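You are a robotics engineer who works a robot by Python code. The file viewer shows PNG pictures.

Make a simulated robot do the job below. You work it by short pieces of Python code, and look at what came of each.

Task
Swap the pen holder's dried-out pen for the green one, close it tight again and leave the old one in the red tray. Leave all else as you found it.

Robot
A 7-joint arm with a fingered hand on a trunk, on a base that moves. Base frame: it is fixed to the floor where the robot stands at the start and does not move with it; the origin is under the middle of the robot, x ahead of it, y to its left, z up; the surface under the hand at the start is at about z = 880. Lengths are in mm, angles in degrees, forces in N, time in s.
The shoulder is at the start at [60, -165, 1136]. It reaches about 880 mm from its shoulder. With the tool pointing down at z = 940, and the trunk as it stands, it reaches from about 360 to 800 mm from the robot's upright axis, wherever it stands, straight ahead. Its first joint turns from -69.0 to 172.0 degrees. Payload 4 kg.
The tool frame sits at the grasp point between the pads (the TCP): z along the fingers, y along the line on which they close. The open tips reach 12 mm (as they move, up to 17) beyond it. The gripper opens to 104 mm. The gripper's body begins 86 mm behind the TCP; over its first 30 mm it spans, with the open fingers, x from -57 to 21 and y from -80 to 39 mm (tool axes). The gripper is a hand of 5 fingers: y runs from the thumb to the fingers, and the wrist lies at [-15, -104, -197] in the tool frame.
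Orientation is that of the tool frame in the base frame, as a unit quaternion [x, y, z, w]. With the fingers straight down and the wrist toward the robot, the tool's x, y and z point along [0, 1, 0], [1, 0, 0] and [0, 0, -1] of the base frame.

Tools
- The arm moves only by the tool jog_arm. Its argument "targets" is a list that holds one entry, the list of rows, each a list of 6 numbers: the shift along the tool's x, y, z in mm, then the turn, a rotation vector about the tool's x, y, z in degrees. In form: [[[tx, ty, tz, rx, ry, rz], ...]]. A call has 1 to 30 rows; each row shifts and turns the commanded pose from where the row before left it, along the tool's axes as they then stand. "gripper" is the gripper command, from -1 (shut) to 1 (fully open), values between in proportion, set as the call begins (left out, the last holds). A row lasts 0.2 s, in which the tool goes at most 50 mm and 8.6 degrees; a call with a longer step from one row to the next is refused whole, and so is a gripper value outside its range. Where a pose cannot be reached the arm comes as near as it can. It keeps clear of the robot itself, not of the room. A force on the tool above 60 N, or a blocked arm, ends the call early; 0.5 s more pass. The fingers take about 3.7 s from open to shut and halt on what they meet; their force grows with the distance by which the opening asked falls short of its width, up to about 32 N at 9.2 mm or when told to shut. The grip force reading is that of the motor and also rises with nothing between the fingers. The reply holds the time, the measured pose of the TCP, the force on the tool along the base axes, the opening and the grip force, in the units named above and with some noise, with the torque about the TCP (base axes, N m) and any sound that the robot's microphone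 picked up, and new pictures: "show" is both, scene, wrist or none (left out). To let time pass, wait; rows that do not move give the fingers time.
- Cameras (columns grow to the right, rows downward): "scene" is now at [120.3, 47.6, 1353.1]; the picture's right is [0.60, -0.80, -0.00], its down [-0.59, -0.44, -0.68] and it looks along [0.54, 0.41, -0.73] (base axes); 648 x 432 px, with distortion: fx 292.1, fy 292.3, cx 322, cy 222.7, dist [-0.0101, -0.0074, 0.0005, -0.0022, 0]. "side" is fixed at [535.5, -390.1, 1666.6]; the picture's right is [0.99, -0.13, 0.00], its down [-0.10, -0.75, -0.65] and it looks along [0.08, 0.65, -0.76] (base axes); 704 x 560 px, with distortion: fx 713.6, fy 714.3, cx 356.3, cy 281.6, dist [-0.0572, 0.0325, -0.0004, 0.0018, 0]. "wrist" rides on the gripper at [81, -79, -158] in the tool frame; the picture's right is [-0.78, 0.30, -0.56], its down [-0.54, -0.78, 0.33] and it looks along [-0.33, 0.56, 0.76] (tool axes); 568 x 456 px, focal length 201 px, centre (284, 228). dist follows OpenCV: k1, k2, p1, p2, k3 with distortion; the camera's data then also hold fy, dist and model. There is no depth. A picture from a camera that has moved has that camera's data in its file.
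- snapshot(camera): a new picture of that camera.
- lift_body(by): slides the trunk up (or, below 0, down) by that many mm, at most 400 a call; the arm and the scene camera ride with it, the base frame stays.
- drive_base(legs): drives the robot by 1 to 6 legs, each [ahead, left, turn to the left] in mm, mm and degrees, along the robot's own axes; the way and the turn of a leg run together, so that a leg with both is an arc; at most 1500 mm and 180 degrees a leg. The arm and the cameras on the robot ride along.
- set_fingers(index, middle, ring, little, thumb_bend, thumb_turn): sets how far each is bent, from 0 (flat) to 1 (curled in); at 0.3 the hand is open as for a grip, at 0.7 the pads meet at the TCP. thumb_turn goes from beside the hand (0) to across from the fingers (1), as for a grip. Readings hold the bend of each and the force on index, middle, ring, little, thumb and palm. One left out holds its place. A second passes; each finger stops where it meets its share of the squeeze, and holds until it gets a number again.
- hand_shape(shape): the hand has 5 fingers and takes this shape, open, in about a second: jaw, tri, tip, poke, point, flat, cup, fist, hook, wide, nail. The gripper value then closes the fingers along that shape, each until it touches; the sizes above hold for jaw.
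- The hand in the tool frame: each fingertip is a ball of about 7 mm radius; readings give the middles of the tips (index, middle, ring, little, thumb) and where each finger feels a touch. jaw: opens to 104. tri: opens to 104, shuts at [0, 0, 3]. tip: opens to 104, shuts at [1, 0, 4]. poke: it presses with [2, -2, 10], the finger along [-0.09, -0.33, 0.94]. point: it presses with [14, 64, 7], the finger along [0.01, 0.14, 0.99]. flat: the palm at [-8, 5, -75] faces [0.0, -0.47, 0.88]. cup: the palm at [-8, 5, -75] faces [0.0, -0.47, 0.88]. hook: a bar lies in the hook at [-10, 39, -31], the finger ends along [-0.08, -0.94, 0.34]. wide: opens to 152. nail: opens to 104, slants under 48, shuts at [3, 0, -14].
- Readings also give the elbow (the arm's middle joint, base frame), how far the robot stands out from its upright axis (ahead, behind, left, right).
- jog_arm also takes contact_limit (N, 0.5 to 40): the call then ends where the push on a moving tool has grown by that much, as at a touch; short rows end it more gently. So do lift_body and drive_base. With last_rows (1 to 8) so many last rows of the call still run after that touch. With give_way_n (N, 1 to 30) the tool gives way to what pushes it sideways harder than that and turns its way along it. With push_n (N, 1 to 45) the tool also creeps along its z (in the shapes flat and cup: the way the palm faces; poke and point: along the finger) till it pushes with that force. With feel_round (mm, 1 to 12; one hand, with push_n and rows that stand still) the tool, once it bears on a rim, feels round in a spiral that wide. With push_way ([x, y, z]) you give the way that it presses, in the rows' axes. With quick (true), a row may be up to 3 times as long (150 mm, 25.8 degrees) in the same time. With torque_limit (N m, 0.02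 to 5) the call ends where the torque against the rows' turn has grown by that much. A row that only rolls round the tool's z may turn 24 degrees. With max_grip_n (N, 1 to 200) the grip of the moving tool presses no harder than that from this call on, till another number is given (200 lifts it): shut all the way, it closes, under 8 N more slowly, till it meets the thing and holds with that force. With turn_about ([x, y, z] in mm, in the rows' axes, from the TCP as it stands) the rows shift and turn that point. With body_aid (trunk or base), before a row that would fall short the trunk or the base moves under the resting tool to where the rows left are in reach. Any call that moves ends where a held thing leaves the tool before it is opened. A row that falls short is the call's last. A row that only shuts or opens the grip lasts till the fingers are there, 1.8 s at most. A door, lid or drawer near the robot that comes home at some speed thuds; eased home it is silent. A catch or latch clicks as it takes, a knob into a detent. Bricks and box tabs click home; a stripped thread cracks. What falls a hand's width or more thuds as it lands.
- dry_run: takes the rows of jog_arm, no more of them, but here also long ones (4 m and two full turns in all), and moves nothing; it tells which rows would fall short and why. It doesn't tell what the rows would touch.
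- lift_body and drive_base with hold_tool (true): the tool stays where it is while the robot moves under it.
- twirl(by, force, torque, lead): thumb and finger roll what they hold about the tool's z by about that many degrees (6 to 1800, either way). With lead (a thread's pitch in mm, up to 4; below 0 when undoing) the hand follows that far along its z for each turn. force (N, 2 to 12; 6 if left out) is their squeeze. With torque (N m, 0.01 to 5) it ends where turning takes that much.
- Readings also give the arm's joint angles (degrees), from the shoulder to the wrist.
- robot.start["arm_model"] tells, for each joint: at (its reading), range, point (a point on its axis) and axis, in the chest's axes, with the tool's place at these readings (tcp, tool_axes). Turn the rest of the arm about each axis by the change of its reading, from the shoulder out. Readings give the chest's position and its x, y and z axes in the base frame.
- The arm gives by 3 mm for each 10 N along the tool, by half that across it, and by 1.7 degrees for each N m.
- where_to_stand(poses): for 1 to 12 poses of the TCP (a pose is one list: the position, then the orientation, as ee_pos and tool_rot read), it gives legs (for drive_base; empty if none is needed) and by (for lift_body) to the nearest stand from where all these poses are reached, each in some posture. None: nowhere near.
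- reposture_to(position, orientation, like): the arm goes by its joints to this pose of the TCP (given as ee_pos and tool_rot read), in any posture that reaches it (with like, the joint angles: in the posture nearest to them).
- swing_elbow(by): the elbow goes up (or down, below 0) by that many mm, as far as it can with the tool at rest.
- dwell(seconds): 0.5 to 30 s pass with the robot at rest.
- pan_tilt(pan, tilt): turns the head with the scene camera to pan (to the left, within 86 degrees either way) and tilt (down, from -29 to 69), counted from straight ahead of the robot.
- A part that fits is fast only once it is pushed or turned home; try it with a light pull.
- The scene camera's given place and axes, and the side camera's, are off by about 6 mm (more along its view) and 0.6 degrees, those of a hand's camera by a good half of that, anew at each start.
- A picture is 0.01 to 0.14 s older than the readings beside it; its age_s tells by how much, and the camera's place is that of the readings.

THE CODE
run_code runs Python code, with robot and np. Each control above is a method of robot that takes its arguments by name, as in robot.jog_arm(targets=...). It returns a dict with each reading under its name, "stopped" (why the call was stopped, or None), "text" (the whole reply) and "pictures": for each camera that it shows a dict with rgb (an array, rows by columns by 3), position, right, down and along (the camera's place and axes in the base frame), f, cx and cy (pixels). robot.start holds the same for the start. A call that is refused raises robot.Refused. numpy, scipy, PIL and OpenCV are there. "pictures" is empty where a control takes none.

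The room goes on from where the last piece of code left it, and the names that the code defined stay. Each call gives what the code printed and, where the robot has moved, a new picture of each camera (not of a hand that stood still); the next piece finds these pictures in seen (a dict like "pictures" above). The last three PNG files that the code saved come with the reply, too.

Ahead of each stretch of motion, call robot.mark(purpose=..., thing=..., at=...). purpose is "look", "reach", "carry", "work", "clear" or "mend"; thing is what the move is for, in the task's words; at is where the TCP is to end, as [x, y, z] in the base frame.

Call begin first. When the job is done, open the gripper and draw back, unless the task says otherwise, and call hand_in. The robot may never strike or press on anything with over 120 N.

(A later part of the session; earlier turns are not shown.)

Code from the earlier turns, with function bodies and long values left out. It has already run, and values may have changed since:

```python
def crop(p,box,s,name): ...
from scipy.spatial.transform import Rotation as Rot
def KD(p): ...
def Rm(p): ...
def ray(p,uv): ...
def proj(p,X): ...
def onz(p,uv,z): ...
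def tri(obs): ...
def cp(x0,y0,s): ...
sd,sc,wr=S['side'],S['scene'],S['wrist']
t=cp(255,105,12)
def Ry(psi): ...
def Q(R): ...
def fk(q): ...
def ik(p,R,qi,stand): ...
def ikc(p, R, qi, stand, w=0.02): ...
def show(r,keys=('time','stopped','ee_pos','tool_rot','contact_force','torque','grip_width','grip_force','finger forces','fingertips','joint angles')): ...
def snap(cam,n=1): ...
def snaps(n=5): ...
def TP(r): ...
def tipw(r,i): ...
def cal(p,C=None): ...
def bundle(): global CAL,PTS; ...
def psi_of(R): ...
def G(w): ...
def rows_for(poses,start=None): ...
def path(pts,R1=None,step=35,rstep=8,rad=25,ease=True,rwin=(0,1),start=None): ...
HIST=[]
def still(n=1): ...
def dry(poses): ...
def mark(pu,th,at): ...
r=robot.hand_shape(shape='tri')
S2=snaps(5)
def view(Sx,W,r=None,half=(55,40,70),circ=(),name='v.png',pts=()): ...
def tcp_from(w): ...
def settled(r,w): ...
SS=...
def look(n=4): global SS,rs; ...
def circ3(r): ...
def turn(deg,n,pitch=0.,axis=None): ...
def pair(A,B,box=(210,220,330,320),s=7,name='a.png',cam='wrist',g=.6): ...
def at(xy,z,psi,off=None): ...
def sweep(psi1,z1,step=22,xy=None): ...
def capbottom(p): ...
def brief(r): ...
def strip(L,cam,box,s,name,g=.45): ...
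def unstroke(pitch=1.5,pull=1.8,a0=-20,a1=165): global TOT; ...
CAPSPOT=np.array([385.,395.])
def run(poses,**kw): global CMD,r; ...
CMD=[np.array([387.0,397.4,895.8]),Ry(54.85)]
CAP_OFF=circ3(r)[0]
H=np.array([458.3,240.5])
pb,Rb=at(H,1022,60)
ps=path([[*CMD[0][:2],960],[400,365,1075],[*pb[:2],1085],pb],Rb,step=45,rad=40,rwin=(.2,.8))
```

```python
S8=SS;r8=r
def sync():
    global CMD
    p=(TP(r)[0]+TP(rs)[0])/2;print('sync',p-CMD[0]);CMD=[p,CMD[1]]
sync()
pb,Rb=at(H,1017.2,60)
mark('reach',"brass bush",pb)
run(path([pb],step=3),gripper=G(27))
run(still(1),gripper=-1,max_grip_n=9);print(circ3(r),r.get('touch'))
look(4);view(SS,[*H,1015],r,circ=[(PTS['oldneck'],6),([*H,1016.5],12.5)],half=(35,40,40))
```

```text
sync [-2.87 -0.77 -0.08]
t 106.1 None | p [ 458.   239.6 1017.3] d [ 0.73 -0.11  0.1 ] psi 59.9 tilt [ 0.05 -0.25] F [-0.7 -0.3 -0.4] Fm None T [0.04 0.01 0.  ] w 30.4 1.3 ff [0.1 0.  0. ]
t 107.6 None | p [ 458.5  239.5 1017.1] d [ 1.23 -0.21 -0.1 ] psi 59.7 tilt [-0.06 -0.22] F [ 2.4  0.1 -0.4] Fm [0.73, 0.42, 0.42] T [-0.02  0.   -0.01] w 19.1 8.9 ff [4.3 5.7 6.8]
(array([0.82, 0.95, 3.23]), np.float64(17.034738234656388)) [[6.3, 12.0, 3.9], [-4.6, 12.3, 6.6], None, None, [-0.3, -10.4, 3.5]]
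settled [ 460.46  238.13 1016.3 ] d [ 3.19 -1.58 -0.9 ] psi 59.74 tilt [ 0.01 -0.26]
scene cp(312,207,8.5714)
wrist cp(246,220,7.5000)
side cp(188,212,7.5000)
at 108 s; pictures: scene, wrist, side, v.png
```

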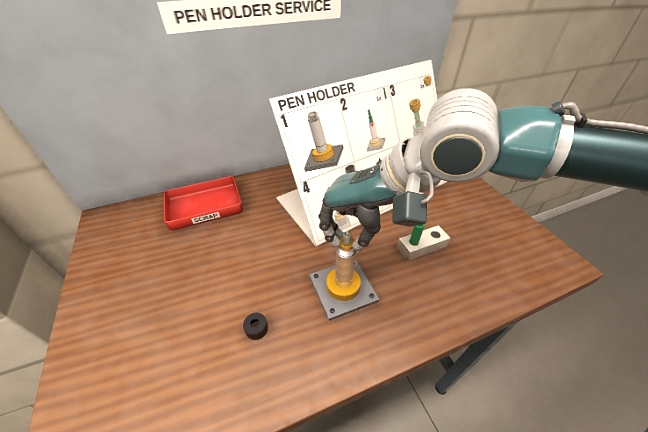

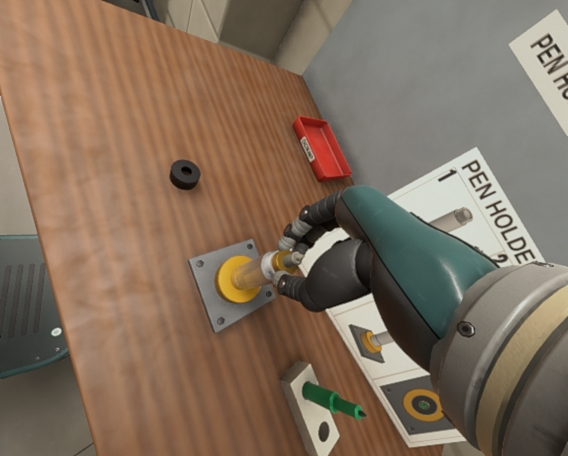

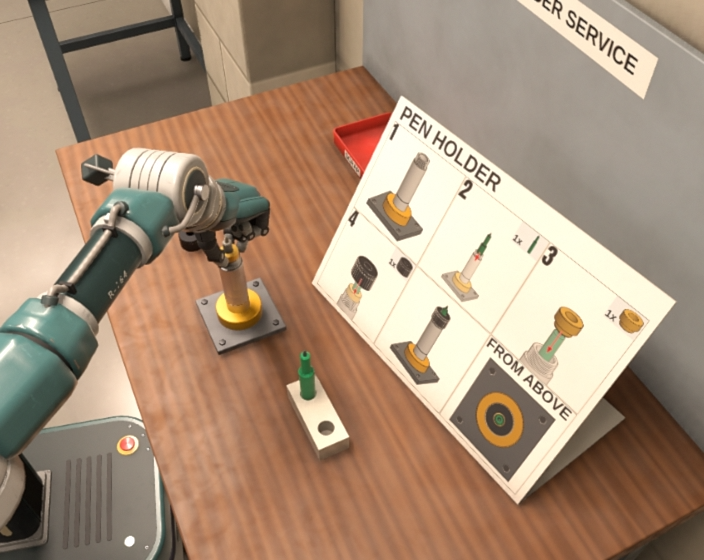

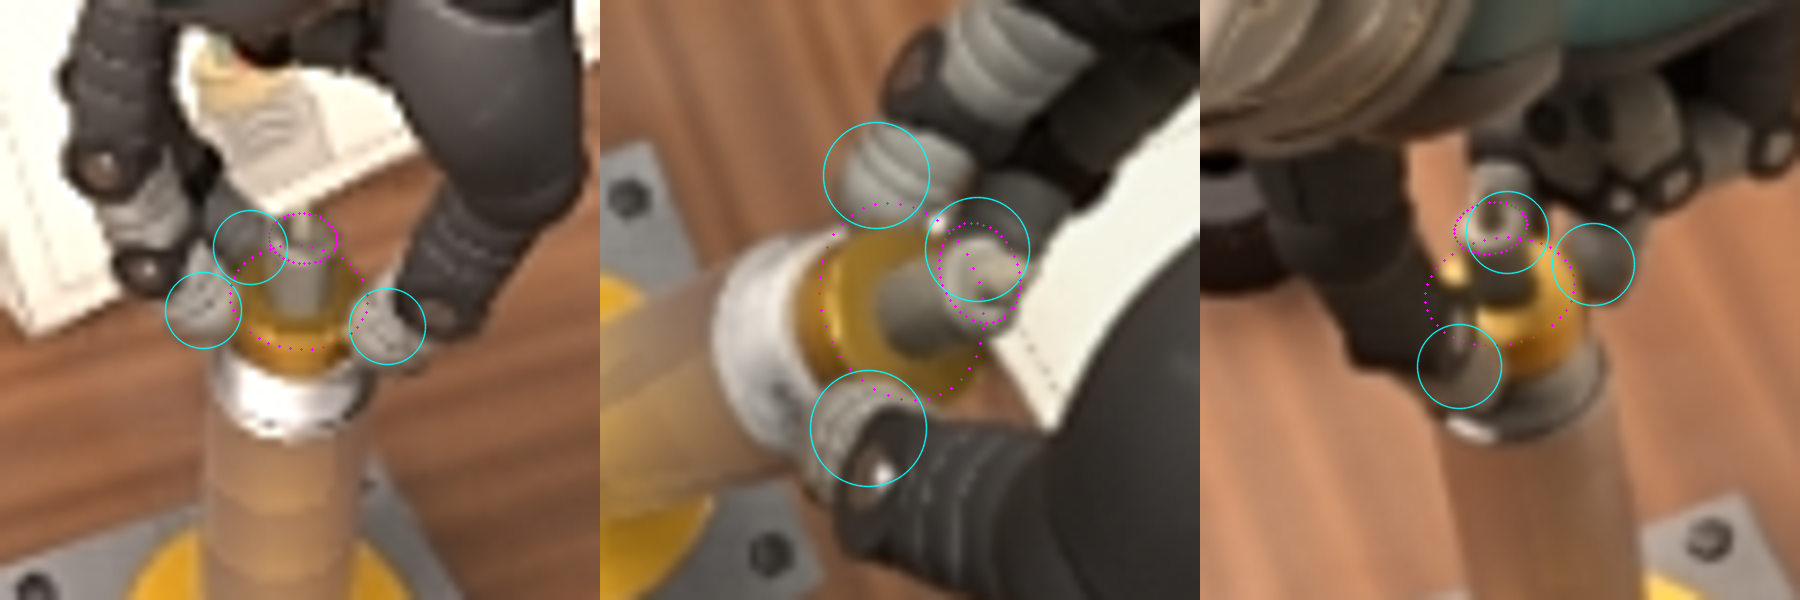

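```python
S9=SS;r9=r;BUSH_HOME=[CMD[0].copy(),CMD[1].copy()]
BSPOT=np.array([440.,115.])
mark('carry',"brass bush",[*BSPOT,896])
run(path([CMD[0]+[0,0,54]],step=5,ease=False),contact_limit=6);print(circ3(r),r.get('touch'))
look(4);view(SS,[*H,1045],r,circ=[(PTS['oldneck'],6),([*H,1008.5],14)],half=(35,40,40))
```

```text
t 110.3 None | p [ 459.2  239.8 1071.2] d [1.93 0.09 0.  ] psi 59.7 tilt [-0.17 -0.19] F [ 0.   0.1 -0.5] Fm None T [0.02 0.02 0.02] w 19.1 9.4 ff [4.2 4.3 8. ]
(array([-0.33,  0.64,  3.7 ]), np.float64(17.851910738252837)) [[6.2, 11.1, 3.9], [-4.9, 11.6, 4.3], None, None, [-0.2, -11.2, 3.2]]
settled [ 461.24  238.91 1070.8 ] d [ 3.98 -0.8  -0.4 ] psi 59.75 tilt [ 0.01 -0.24]
scene cp(313,194,8.5714)
wrist cp(232,226,7.5000)
side cp(185,195,7.5000)
at 110 s; pictures: scene, wrist, side, v.png
```

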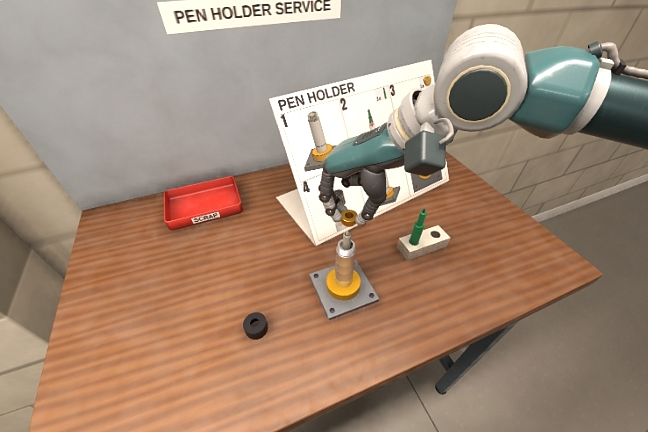

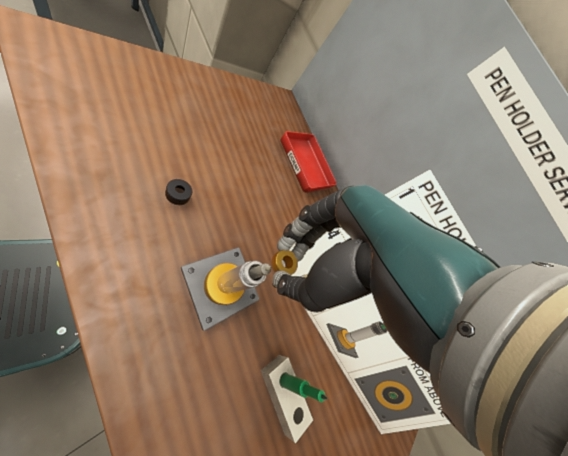

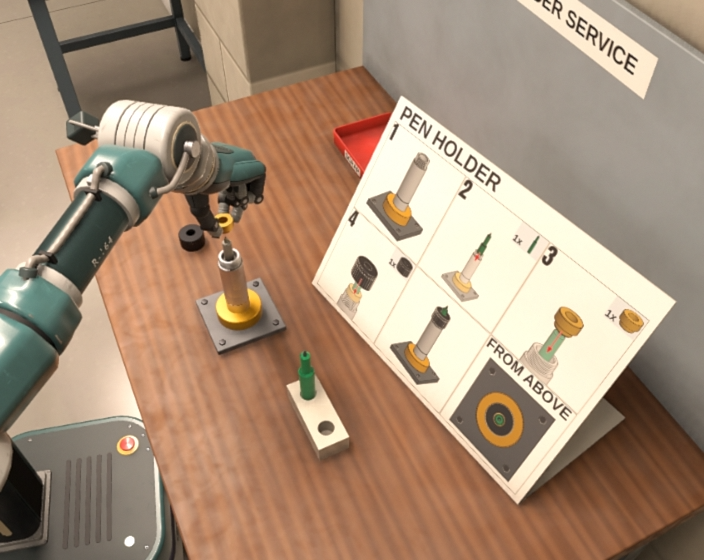

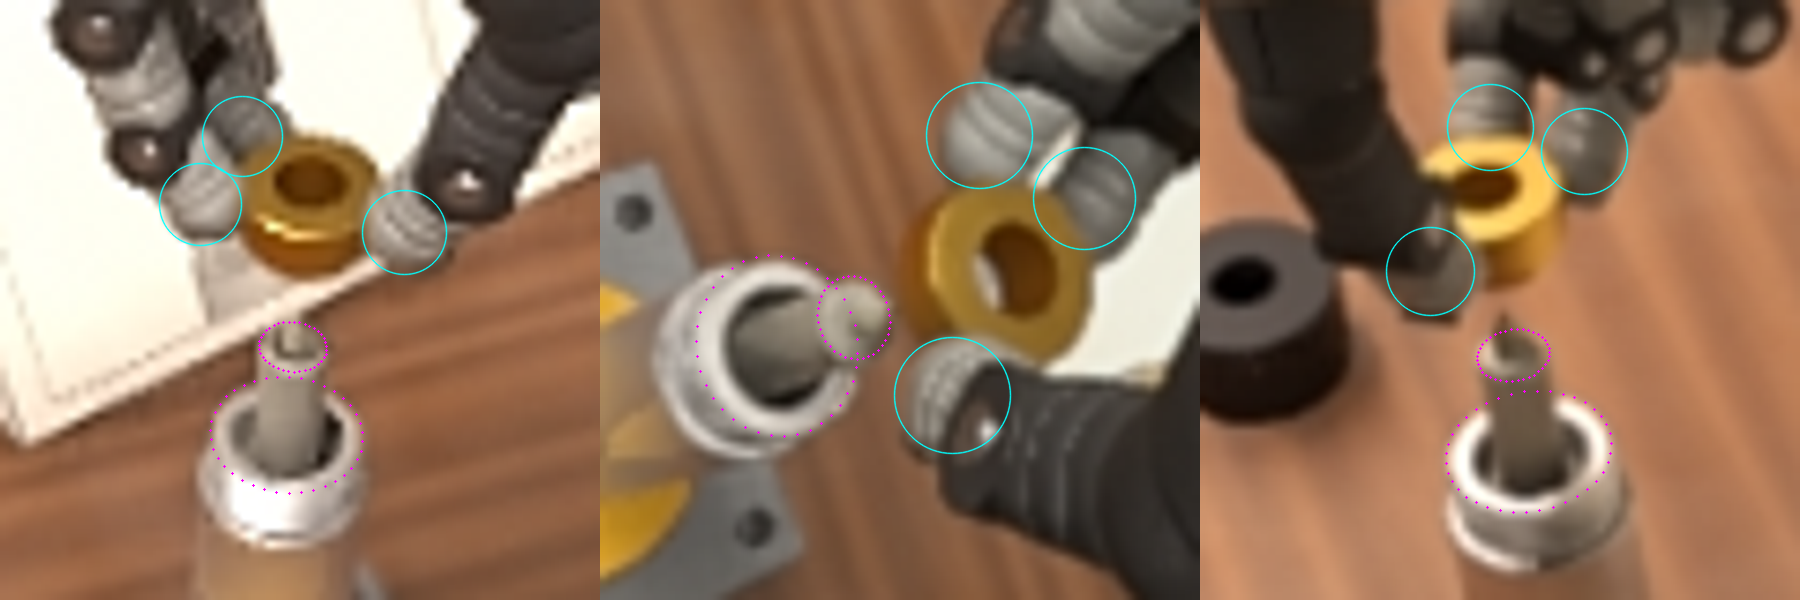

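```python
S10=SS;r10=r;BUSH_ABOVE=[CMD[0].copy(),CMD[1].copy()]
ps=path([[*BSPOT,1071],[*BSPOT,904]],step=40,rad=65)
dry(ps)
run(ps);print(r['elbow'],r['joint angles'])
if not r['stopped']:
    run(path([[*BSPOT,892]],step=1.2,ease=False),contact_limit=2.5);print(circ3(r),r.get('touch'))
look(4);view(SS,[*BSPOT,890],r,half=(35,40,40))
```

```text
every row is in reach
fingertips at the last pose, as now bent (base frame): [[442.0, 132.0, 900.0], [457.0, 123.0, 901.0], [461.0, 97.0, 969.0], [471.0, 90.0, 974.0], [434.0, 99.0, 901.0]]
t 112.9 None | p [440.3 114.5 903.2] d [ 0.3 -0.5 -0.8] psi 60.0 tilt [ 0.05 -0.25] F [ 0.1 -0.3 -0.4] Fm None T [-0.05  0.02  0.01] w 19.1 8.6 ff [4.1 4.3 7.9]
[166.6, -195.5, 1141.8] [105.4, 85.9, -113.0, 127.1, 97.0, -47.8, -18.6]
t 115.3 stopped in row 10: the force on the tool changed by as much as was asked; the commanded pose now lies on the row's line, as far along as the tool got | p [441.6 115.4 895.3] d [1.6 0.4 0. ] psi 60.0 tilt [-0.03 -0.11] F [ 0.4 -0.5 -0.8] Fm None T [0.01 0.01 0.01] w 19.1 7.6 ff [4.1 3.  6.6]
   > stopped in row 10: the force on the tool changed by as much as was asked; the commanded pose now lies on the row's line, as far along as the tool got
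(array([0.23, 0.21, 3.87]), np.float64(17.40624800899676)) [[6.5, 11.3, 3.9], [-7.0, 10.9, 4.2], None, None, [-0.1, -11.2, 2.9]]
settled [442.33 115.8  896.45] d [2.33 0.8  1.15] psi 59.89 tilt [-0.19 -0.19]
scene cp(376,256,8.5714)
wrist cp(243,225,7.5000)
side cp(188,351,7.5000)
at 115 s; pictures: scene, wrist, side, v.png
```

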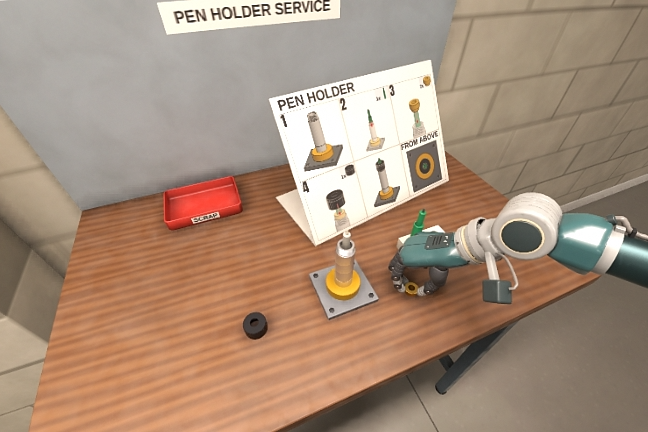

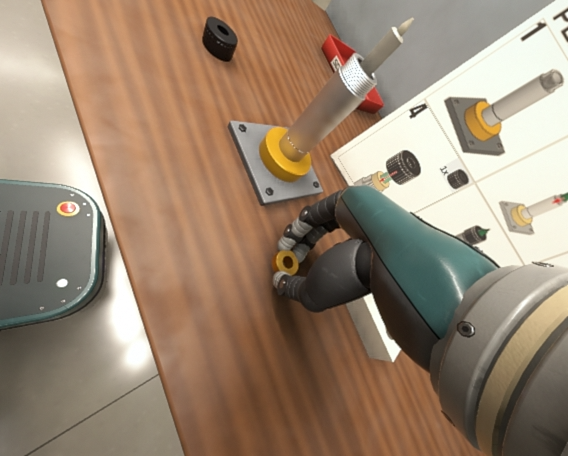

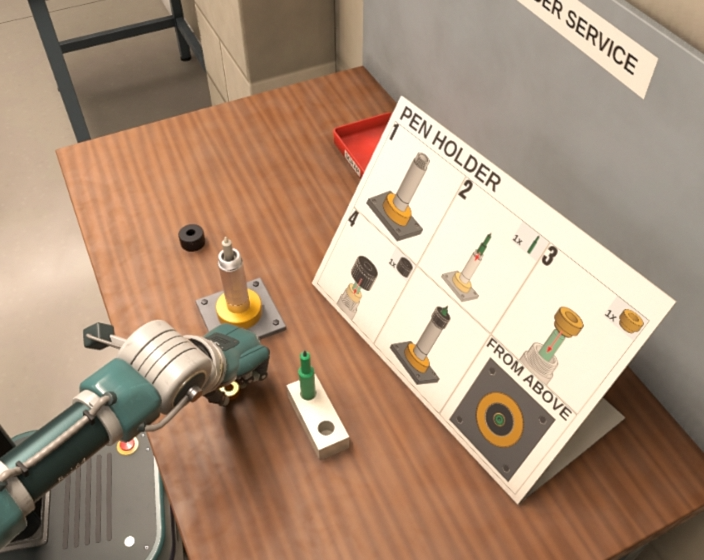

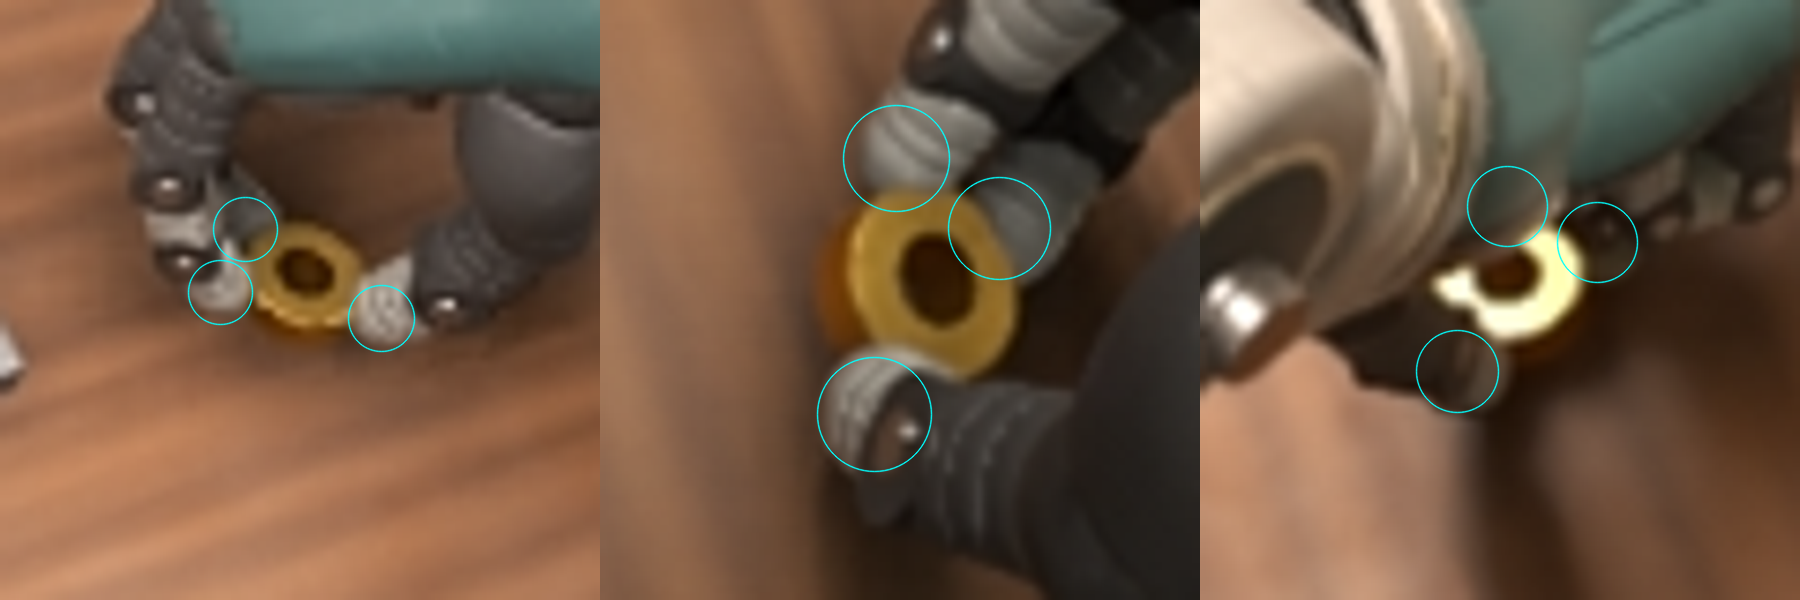

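```python
S11=SS;r11=r;BUSH_POSE=[CMD[0].copy(),CMD[1].copy()]
mark('clear',"brass bush",CMD[0])
run(still(1),gripper=G(29))
pb,Rb=at(H,1025.5,60,np.array([0,1.8,0]));pb=pb+[-1.2,0,0]
mark('reach',"dried-out pen",pb)
ps=path([[*CMD[0][:2],1075],[*pb[:2],1078],pb],Rb,step=45,rad=45)
run(ps+[ps[-1]])
print(r['elbow'],r['fingertips'])
look(5);view(SS,[*H,1020],r,circ=[(PTS['oldneck'],6),([*H,1008.5],14)],half=(35,40,40))
```

```text
t 116.8 None | p [441.  113.3 895.8] d [ 1.  -1.7  0.5] psi 60.0 tilt [ 0.05 -0.25] F [-0.9 -0.3 -0.4] Fm [0.04, 0.04, 0.15] T [0.04 0.   0.02] w 28.5 0.1 ff [0. 0. 0.]
t 119.8 None | p [ 457.4  238.2 1025.9] d [ 1.2  -0.74  0.4 ] psi 60.0 tilt [-0.03 -0.11] F [ 0.4  0.3 -0.5] Fm None T [-0.02  0.    0.  ] w 28.5 0.0 ff [0. 0. 0.]
[274.2, -143.0, 1206.8] [[9.1, 22.0, 4.4], [-8.0, 21.2, 4.3], [-24.5, -6.8, -56.1], [-36.0, -7.8, -62.1], [0.3, -22.4, 2.2]]
settled [ 457.91  238.1  1026.11] d [ 1.71 -0.84  0.61] psi 59.87 tilt [-0.09 -0.25]
scene cp(312,205,8.5714)
wrist cp(245,221,7.5000)
side cp(188,209,7.5000)
at 120 s; pictures: scene, wrist, side, v.png
```

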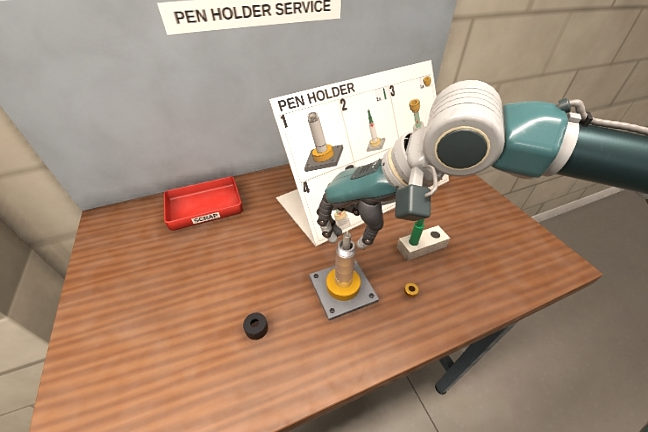

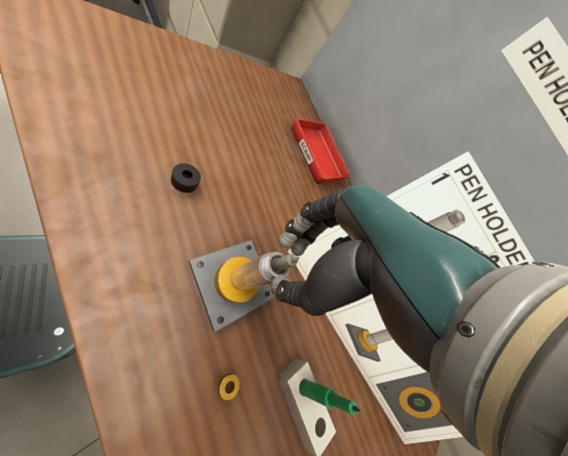

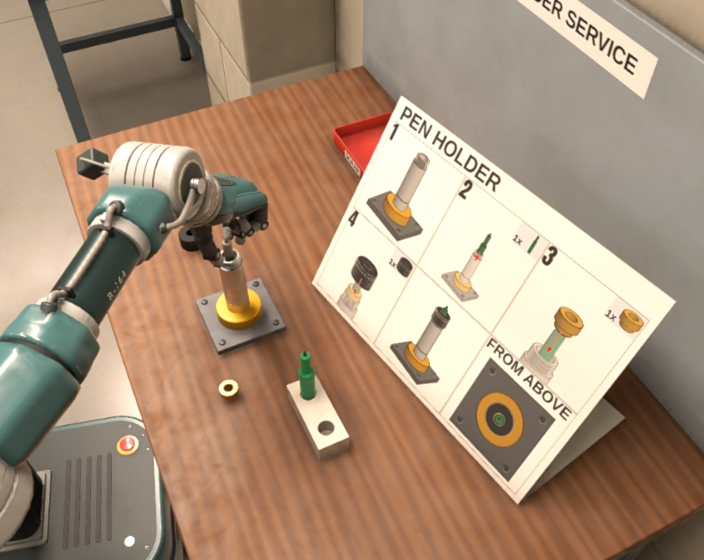

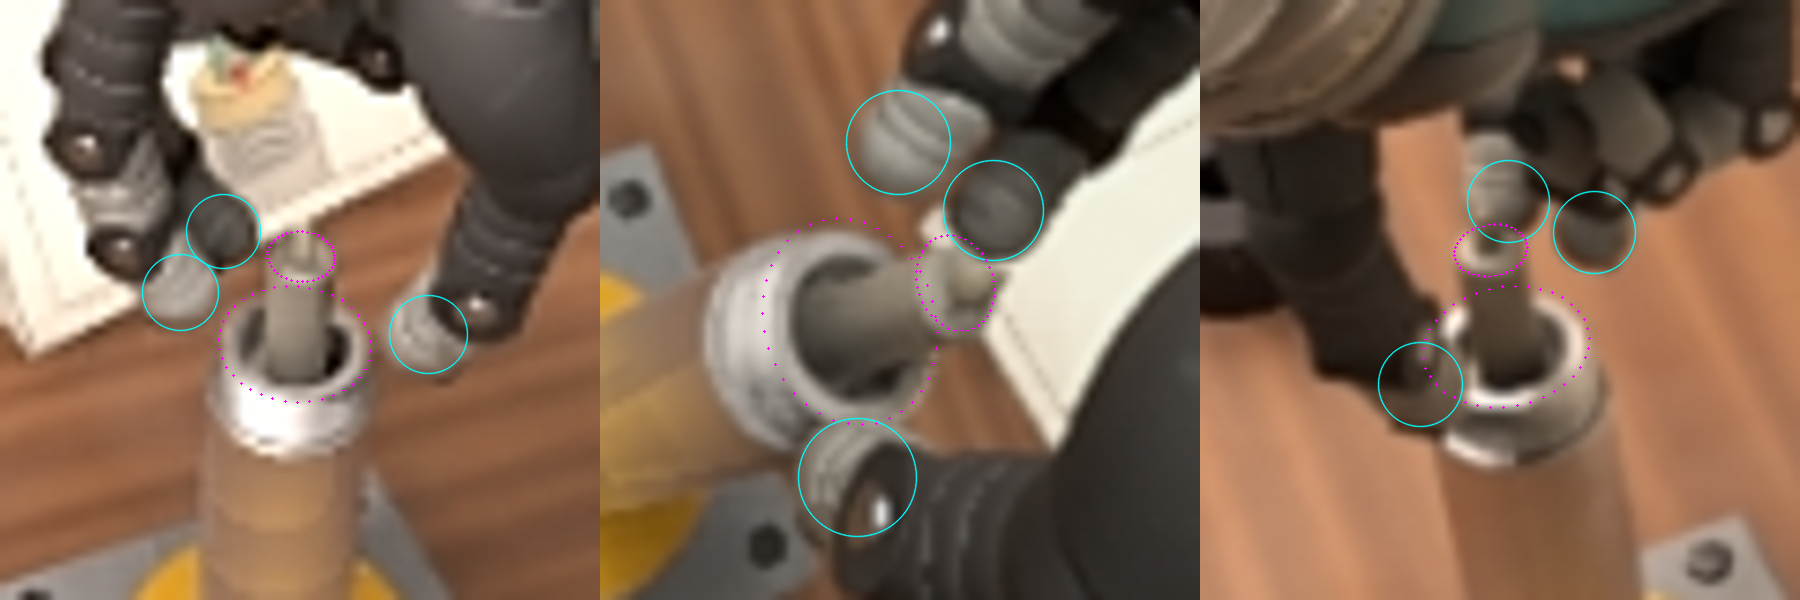

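```python
S12=SS;r12=r;PEN_HOME=[CMD[0].copy(),CMD[1].copy()]
run(still(1),gripper=-1,max_grip_n=10);print(circ3(r),r['fingertips'],r.get('touch'))
look(3);S13=SS;r13=r
ff=np.array(r['finger forces'])
if ff[4]>3 and min(ff[:2])>1:
    mark('carry',"dried-out pen",[695,550,975])
    run(path([CMD[0]+[0,0,100]],step=5,ease=False),contact_limit=6);print(circ3(r),r['fingertips'],r.get('touch'))
look(5);view(SS,[*H,1070],r,circ=[([*H,1008.5],14),([*H,1131.6],6),([*H,1098.6],9),([*H,1028.6],9)],half=(55,50,65))
```

```text
t 121.5 None | p [ 458.4  238.6 1026.1] d [ 2.2  -0.34  0.6 ] psi 60.0 tilt [ 0.05 -0.25] F [1.1 0.5 0. ] Fm [0.43, 0.47, 0.14] T [-0.01 -0.04  0.03] w 3.0 7.3 ff [4.4 6.7 6. ]
(array([0.08, 1.04, 3.43]), np.float64(10.845951965174866)) [[8.4, 8.0, 3.9], [-7.5, 8.8, 3.8], [-25.2, -7.3, -59.9], [-35.8, -8.2, -65.0], [-0.2, -9.8, 2.6]] [[3.9, 4.8, 4.1], [-4.0, 4.6, 6.5], None, None, [0.4, -5.2, 2.6]]
settled [ 458.51  239.04 1024.94] d [ 2.31  0.09 -0.56] psi 59.84 tilt [ 0.01 -0.19]
t 125.8 None | p [ 456.8  238.7 1125.5] d [ 0.6  -0.24  0.  ] psi 60.0 tilt [ 0.05 -0.25] F [ 0.2 -0.4  0.4] Fm None T [ 0.   -0.01  0.  ] w 3.9 7.0 ff [2.8 4.7 6. ]
(array([0.06, 0.88, 3.7 ]), np.float64(11.379087783032707)) [[8.6, 8.4, 3.9], [-9.4, 7.2, 4.5], [-24.0, -4.0, -65.9], [-36.8, -5.2, -70.6], [0.2, -10.5, 2.7]] [[3.5, 4.6, 4.2], [-5.1, 5.0, 4.2], None, None, [-0.1, -4.9, 3.4]]
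settled [ 457.27  237.86 1125.66] d [ 1.07 -1.08  0.16] psi 59.80 tilt [-0.01 -0.26]
scene cp(294,162,5.4545)
wrist cp(211,220,6.0000)
side cp(157,155,4.6154)
at 126 s; pictures: scene, wrist, side, v.png
```

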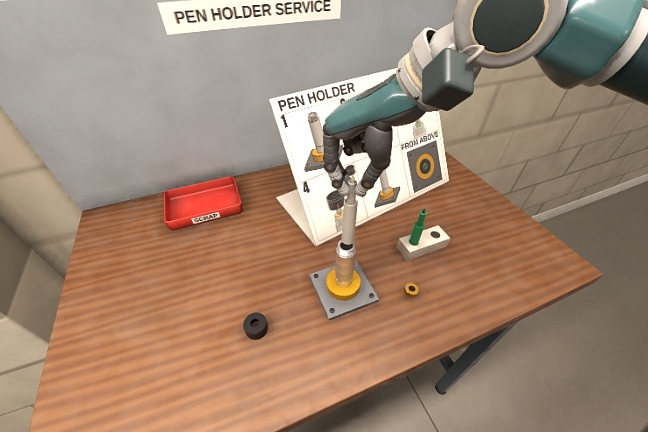

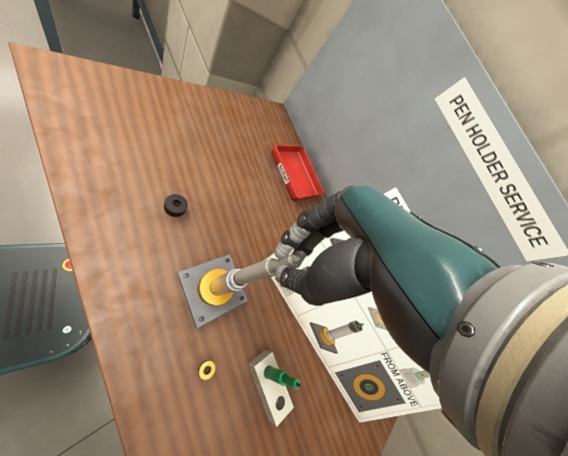

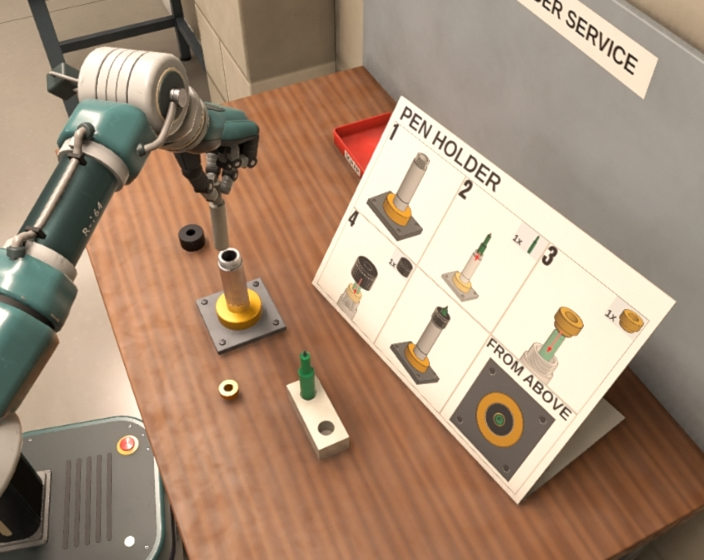

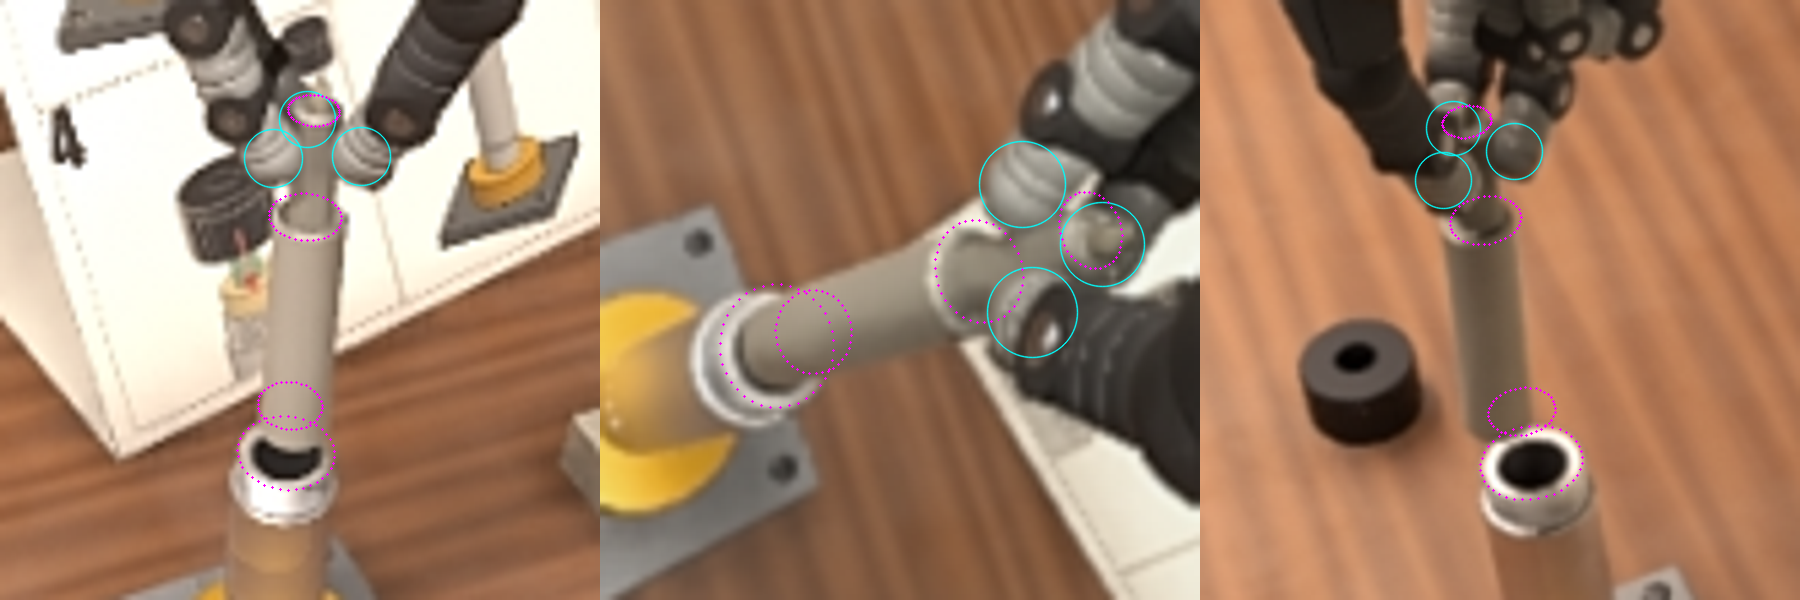

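```python
S14=SS;r14=r
crop(SS['scene'],(155,165,255,240),10,'a.png')
crop(S2['wrist'],(130,10,270,130),7,'b.png')
```

```text
at 126 s; pictures: a.png, b.png
```

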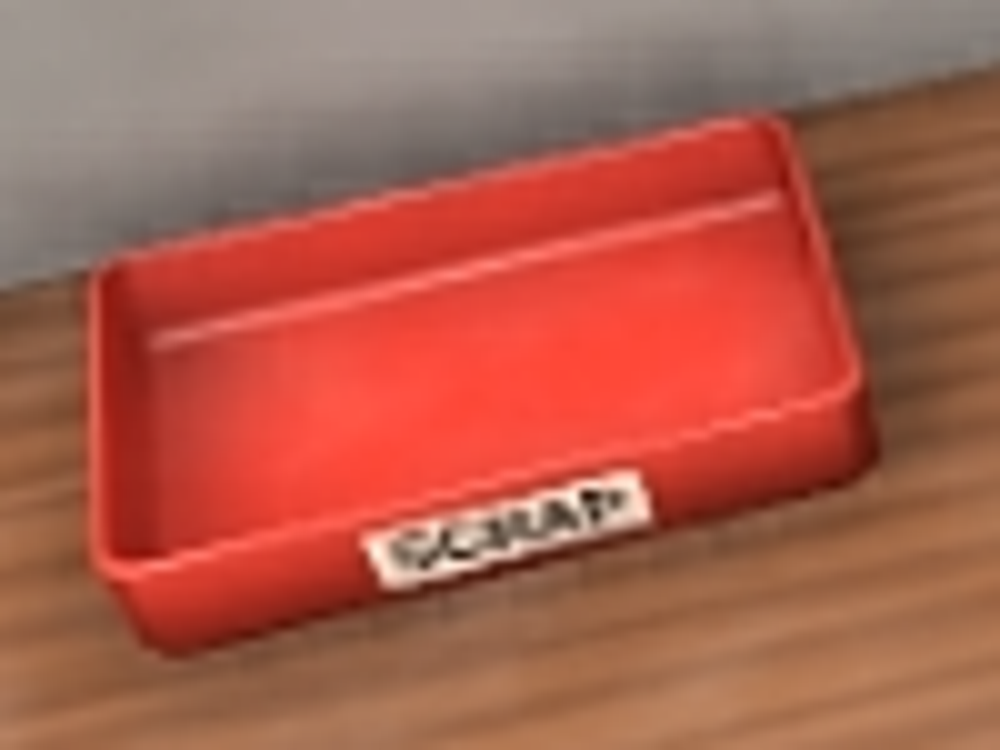

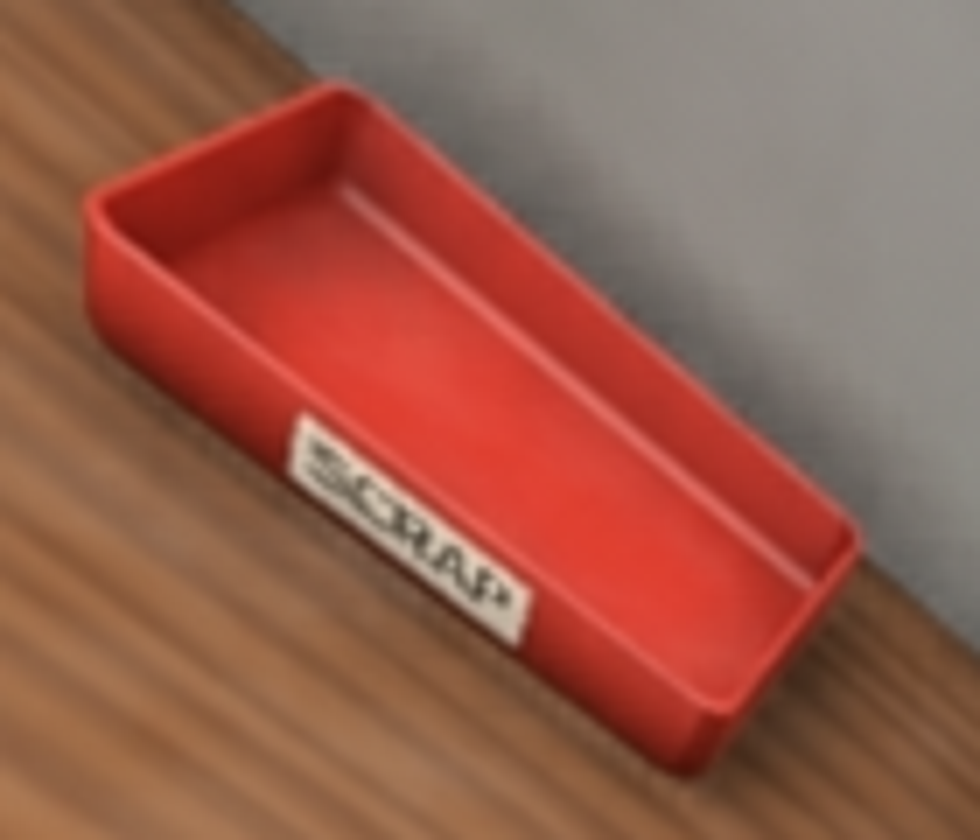

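```python
u1=cp(155,165,10);u2=cp(130,10,7);A_,B_,C_=cal(S14['scene']),cal(S2['wrist']),cal(sc)
TR=[]
for x,y,z in [((100,582),(85,203),(180,410)),((92,265),(342,75),(378,180)),((780,108),(867,535),(995,283)),((868,390),(718,722),(842,542))]:
    X,e_=tri([(A_,u1(*x)),(B_,u2(*y)),(C_,t(*z))]);print(X,e_,onz(A_,u1(*x),913));TR.append(X)
TR=np.array(TR);TC=TR.mean(0);UL=TR[0]+TR[1]-TR[2]-TR[3];UL[2]=0;print(TC,np.linalg.norm(UL)/2,np.linalg.norm(TR[1]-TR[0]));UL/=np.linalg.norm(UL);US=np.array([UL[1],-UL[0],0]);print(UL)
print('card base',onz(A_,(277,197),884))
bl,br,tl,tr_=PTS['card_bl'],PTS['card_br'],PTS['card_tl'],PTS['card_tr']
CARD=np.array([(bl*(1-u)+br*u)*(1-v)+(tl*(1-u)+tr_*u)*v for u in np.linspace(0,1,40) for v in np.linspace(0,1,30)])
HOLD=np.array([[*H,z] for z in np.linspace(885,1008,12)])
STAND=(22.5,296,4.9,1138)
def spheres(p,R,q):
    q,e_,pts=ikc(p,R,q,STAND)
    L=[(p+R@np.array(c_),rr) for c_,rr in [((-40,15,-45),22),((-38,-15,-85),24),((-35,-50,-115),26),((0,-50,-110),30),((0,10,-80),28),((0,35,-35),18),((0,-40,-40),20),((-15,-70,-150),40),((-15,-104,-197),58),((81,-85,-168),32)]]
    L+=[(pts[3]*(1-u)+pts[5]*u,50) for u in np.linspace(0,1,10)]+[(pts[3],75)]
    return q,e_,pts,L
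def clear_(L,X): return min(np.linalg.norm(X-c_,axis=1).min()-rr for c_,rr in L)
def tilted(psi,az,tl_):
    u=np.array([np.cos(np.radians(az)),np.sin(np.radians(az)),0]);return Rot.from_rotvec(np.cross([0,0,-1],u)*np.radians(tl_)).as_matrix()@Ry(psi),u
for psi,az,tl_ in [(10,80,30),(0,80,35),(-10,85,40),(20,70,35),(30,65,35),(10,70,40),(0,70,40),(-15,90,35),(30,65,25)]:
    R,u=tilted(psi,az,tl_);Bt=np.r_[(TC+UL*18+u*50)[:2],885+9*np.sin(np.radians(tl_))];p=Bt-R[:,2]*99
    q,e_,pts,L=spheres(p,R,np.array(r['joint angles']))
    print(psi,az,tl_,p.round(),q.round(),round(e_,1),'elbow',pts[3].round(),'card %.0f holder %.0f'%(clear_(L,CARD),clear_(L,HOLD)-15),'ends',[((x-TC)@UL).round() for x in (Bt,Bt-113*u)],[((x-TC)@US).round() for x in (Bt,Bt-113*u)])
```

```text
[630.3 613.2 910.1] [1.3, 0.8, 0.6] [625.35 610.56 913.  ]
[740.8 650.2 910. ] [0.3, 2.2, 2.3] [736.5 647.5 913. ]
[797.2 492.9 907.6] [0.6, 1.1, 0.5] [789.81 489.93 913.  ]
[678.6 453.5 910.6] [1.3, 1.0, 0.6] [677.63 452.42 913.  ]
[711.73 552.45 909.57] 166.92145608039735 116.5300819531163
[-0.31  0.95  0.  ]
card base [732.2  377.49 884.  ]
10 80 30 [706. 570. 975.] [ 82.   3. -79.  63.  48. -49.  74.] 0.0 elbow [ 430.  170. 1096.] card 71 holder 26 ends [np.float64(62.0), np.float64(-37.0)] [np.float64(24.0), np.float64(-30.0)]
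0 80 35 [705. 563. 971.] [ 80.   4. -78.  66.  43. -52.  87.] 0.0 elbow [ 429.  162. 1084.] card 72 holder 19 ends [np.float64(62.0), np.float64(-37.0)] [np.float64(24.0), np.float64(-30.0)]
-10 85 40 [705. 556. 967.] [ 82.   5. -80.  65.  50. -53.  97.] 0.0 elbow [ 431.  156. 1093.] card 63 holder 28 ends [np.float64(64.0), np.float64(-40.0)] [np.float64(20.0), np.float64(-25.0)]
20 70 35 [704. 563. 971.] [ 75.   8. -75.  71.  35. -41.  70.] 0.0 elbow [ 424.  141. 1055.] card 57 holder -5 ends [np.float64(57.0), np.float64(-31.0)] [np.float64(31.0), np.float64(-39.0)]
30 65 35 [703. 563. 971.] [ 73.   9. -74.  71.  36. -35.  58.] 0.0 elbow [ 422.  134. 1048.] card 47 holder -10 ends [np.float64(54.0), np.float64(-28.0)] [np.float64(34.0), np.float64(-43.0)]
10 70 40 [701. 557. 967.] [ 71.   8. -71.  74.  26. -45.  84.] 0.0 elbow [ 417.  136. 1033.] card 64 holder -24 ends [np.float64(57.0), np.float64(-31.0)] [np.float64(31.0), np.float64(-39.0)]
0 70 40 [701. 557. 967.] [ 72.   6. -73.  74.  26. -53.  93.] 0.0 elbow [ 420.  147. 1042.] card 76 holder -16 ends [np.float64(57.0), np.float64(-31.0)] [np.float64(31.0), np.float64(-39.0)]
-15 90 35 [706. 563. 971.] [ 86.  -0. -82.  56.  58. -59.  93.] 0.0 elbow [ 429.  190. 1117.] card 75 holder 34 ends [np.float64(65.0), np.float64(-42.0)] [np.float64(16.0), np.float64(-20.0)]
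30 65 25 [710. 577. 979.] [ 82.   3. -80.  62.  50. -41.  50.] 0.0 elbow [ 430.  170. 1095.] card 65 holder 25 ends [np.float64(54.0), np.float64(-28.0)] [np.float64(34.0), np.float64(-43.0)]
at 126 s; pictures: none, as the robot has not moved
```

```python
Rt,ut=tilted(5,92,35);Bt=np.r_[(TC+UL*12+ut*50-US*8)[:2],885+9*np.sin(np.radians(35))];Pt=Bt-Rt[:,2]*99;print(Pt,Bt)
ps=path([[540,440,1125],Pt+[0,0,85],Pt+[0,0,55]],Rt,step=42,rad=90,rwin=(.15,.95))
q=np.array(r['joint angles'])
for p_,R_ in ps[::2]+[ps[-1],(Pt,Rt)]:
    q,e_,pts,L=spheres(p_,R_,q);L.append((p_+R_[:,2]*95,15));print(p_.round(),q.round(),round(e_,1),pts[3].round(),'card %.0f holder %.0f'%(clear_(L,CARD),clear_(L[:-1],HOLD)-15))
dry(ps+[(Pt,Rt)])
```

```text
[700.6  554.56 971.26] [698.62 611.31 890.16]
[ 460.  249. 1125.] [106.  58. -75. 118. 106. -75.  10.] 0.0 [ 304. -122. 1200.] card 152 holder 126
[ 472.  276. 1125.] [105.  52. -74. 115. 103. -75.  13.] 0.0 [ 328. -100. 1202.] card 135 holder 123
[ 491.  322. 1125.] [104.  45. -75. 111.  99. -73.  20.] 0.0 [ 357.  -66. 1206.] card 117 holder 129
[ 519.  386. 1124.] [102.  36. -75. 105.  91. -69.  35.] 0.0 [ 387.  -21. 1205.] card 106 holder 157
[ 567.  452. 1112.] [ 99.  26. -76.  95.  81. -65.  50.] 0.0 [ 413.   34. 1191.] card 80 holder 173
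[ 624.  500. 1089.] [ 94.  18. -76.  83.  72. -62.  61.] 0.0 [ 428.   82. 1165.] card 68 holder 132
[ 670.  533. 1068.] [ 90.  11. -76.  72.  66. -58.  68.] 0.0 [ 434.  124. 1147.] card 70 holder 93
[ 697.  552. 1049.] [ 88.   6. -76.  64.  63. -55.  73.] 0.0 [ 434.  151. 1135.] card 66 holder 67
[ 701.  555. 1026.] [ 86.   6. -76.  63.  61. -54.  73.] 0.0 [ 433.  154. 1121.] card 57 holder 54
[ 701.  555. 1026.] [ 86.   6. -76.  63.  61. -54.  73.] 0.0 [ 433.  154. 1120.] card 57 holder 54
[701. 555. 971.] [ 80.   6. -75.  64.  55. -50.  74.] 0.0 [ 429.  153. 1084.] card 45 holder 25
every row is in reach
fingertips at the last pose, as now bent (base frame): [[709.0, 564.0, 973.0], [710.0, 550.0, 962.0], [702.0, 495.0, 1011.0], [701.0, 483.0, 1007.0], [691.0, 554.0, 969.0]]
at 126 s; pictures: scene, wrist, side
```

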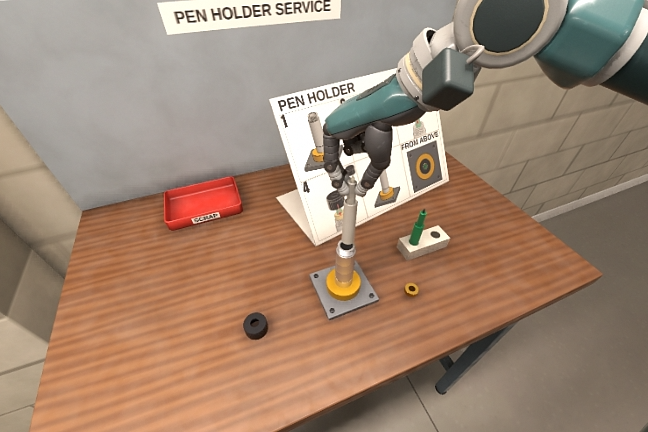

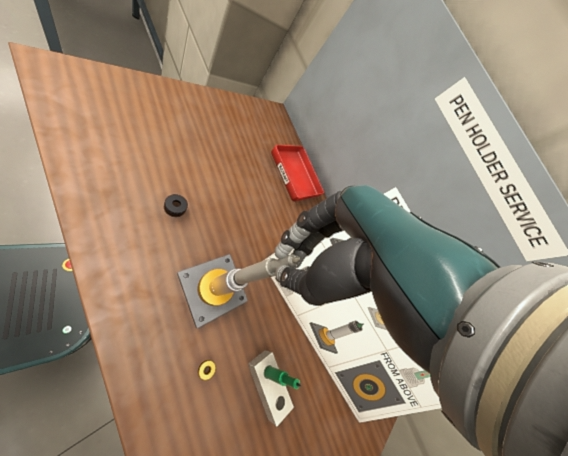

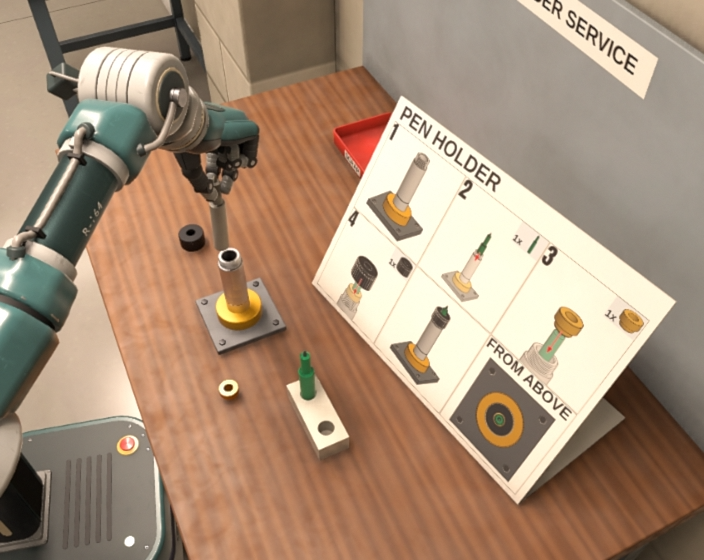

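```python
Rt,ut=tilted(-3,92,35);Bt=np.r_[(TC+UL*12+ut*50-US*8)[:2],885+9*np.sin(np.radians(35))];Pt=Bt-Rt[:,2]*99
ps=path([[535,445,1130],Pt+[0,0,85],Pt+[0,0,50]],Rt,step=42,rad=90,rwin=(.12,.95))
mark('carry',"dried-out pen",Pt)
run(ps);print(r['elbow'],r['joint angles'],r['fingertips'])
look(4);p_,R_=TP(r)
view(SS,p_+R_[:,2]*60,r,half=(55,80,90),pts=[p_+R_[:,2]*99,Bt])
```

```text
t 130.5 None | p [ 701.8  553.3 1021.5] d [ 1.2  -1.26  0.24] psi -1.9 tilt [-1.37 32.67] F [ 0.6  0.4 -0.6] Fm None T [-0.02  0.01 -0.01] w 4.6 7.3 ff [4.  5.5 5.8]
[421.1, 169.1, 1225.8] [106.0, 3.2, -110.2, 62.7, 86.6, -39.7, 88.6] [[8.6, 8.4, 3.9], [-8.0, 6.8, 3.6], [-24.0, -4.0, -65.9], [-36.8, -5.2, -70.6], [-0.5, -11.4, 2.4]]
settled [ 703.74  553.89 1021.2 ] d [ 3.13 -0.66 -0.06] psi -1.93 tilt [-1.24 32.65]
scene cp(122,124,5.4545)
wrist cp(179,195,3.7500)
side cp(287,14,3.3333)
at 131 s; pictures: scene, wrist, side, v.png
```

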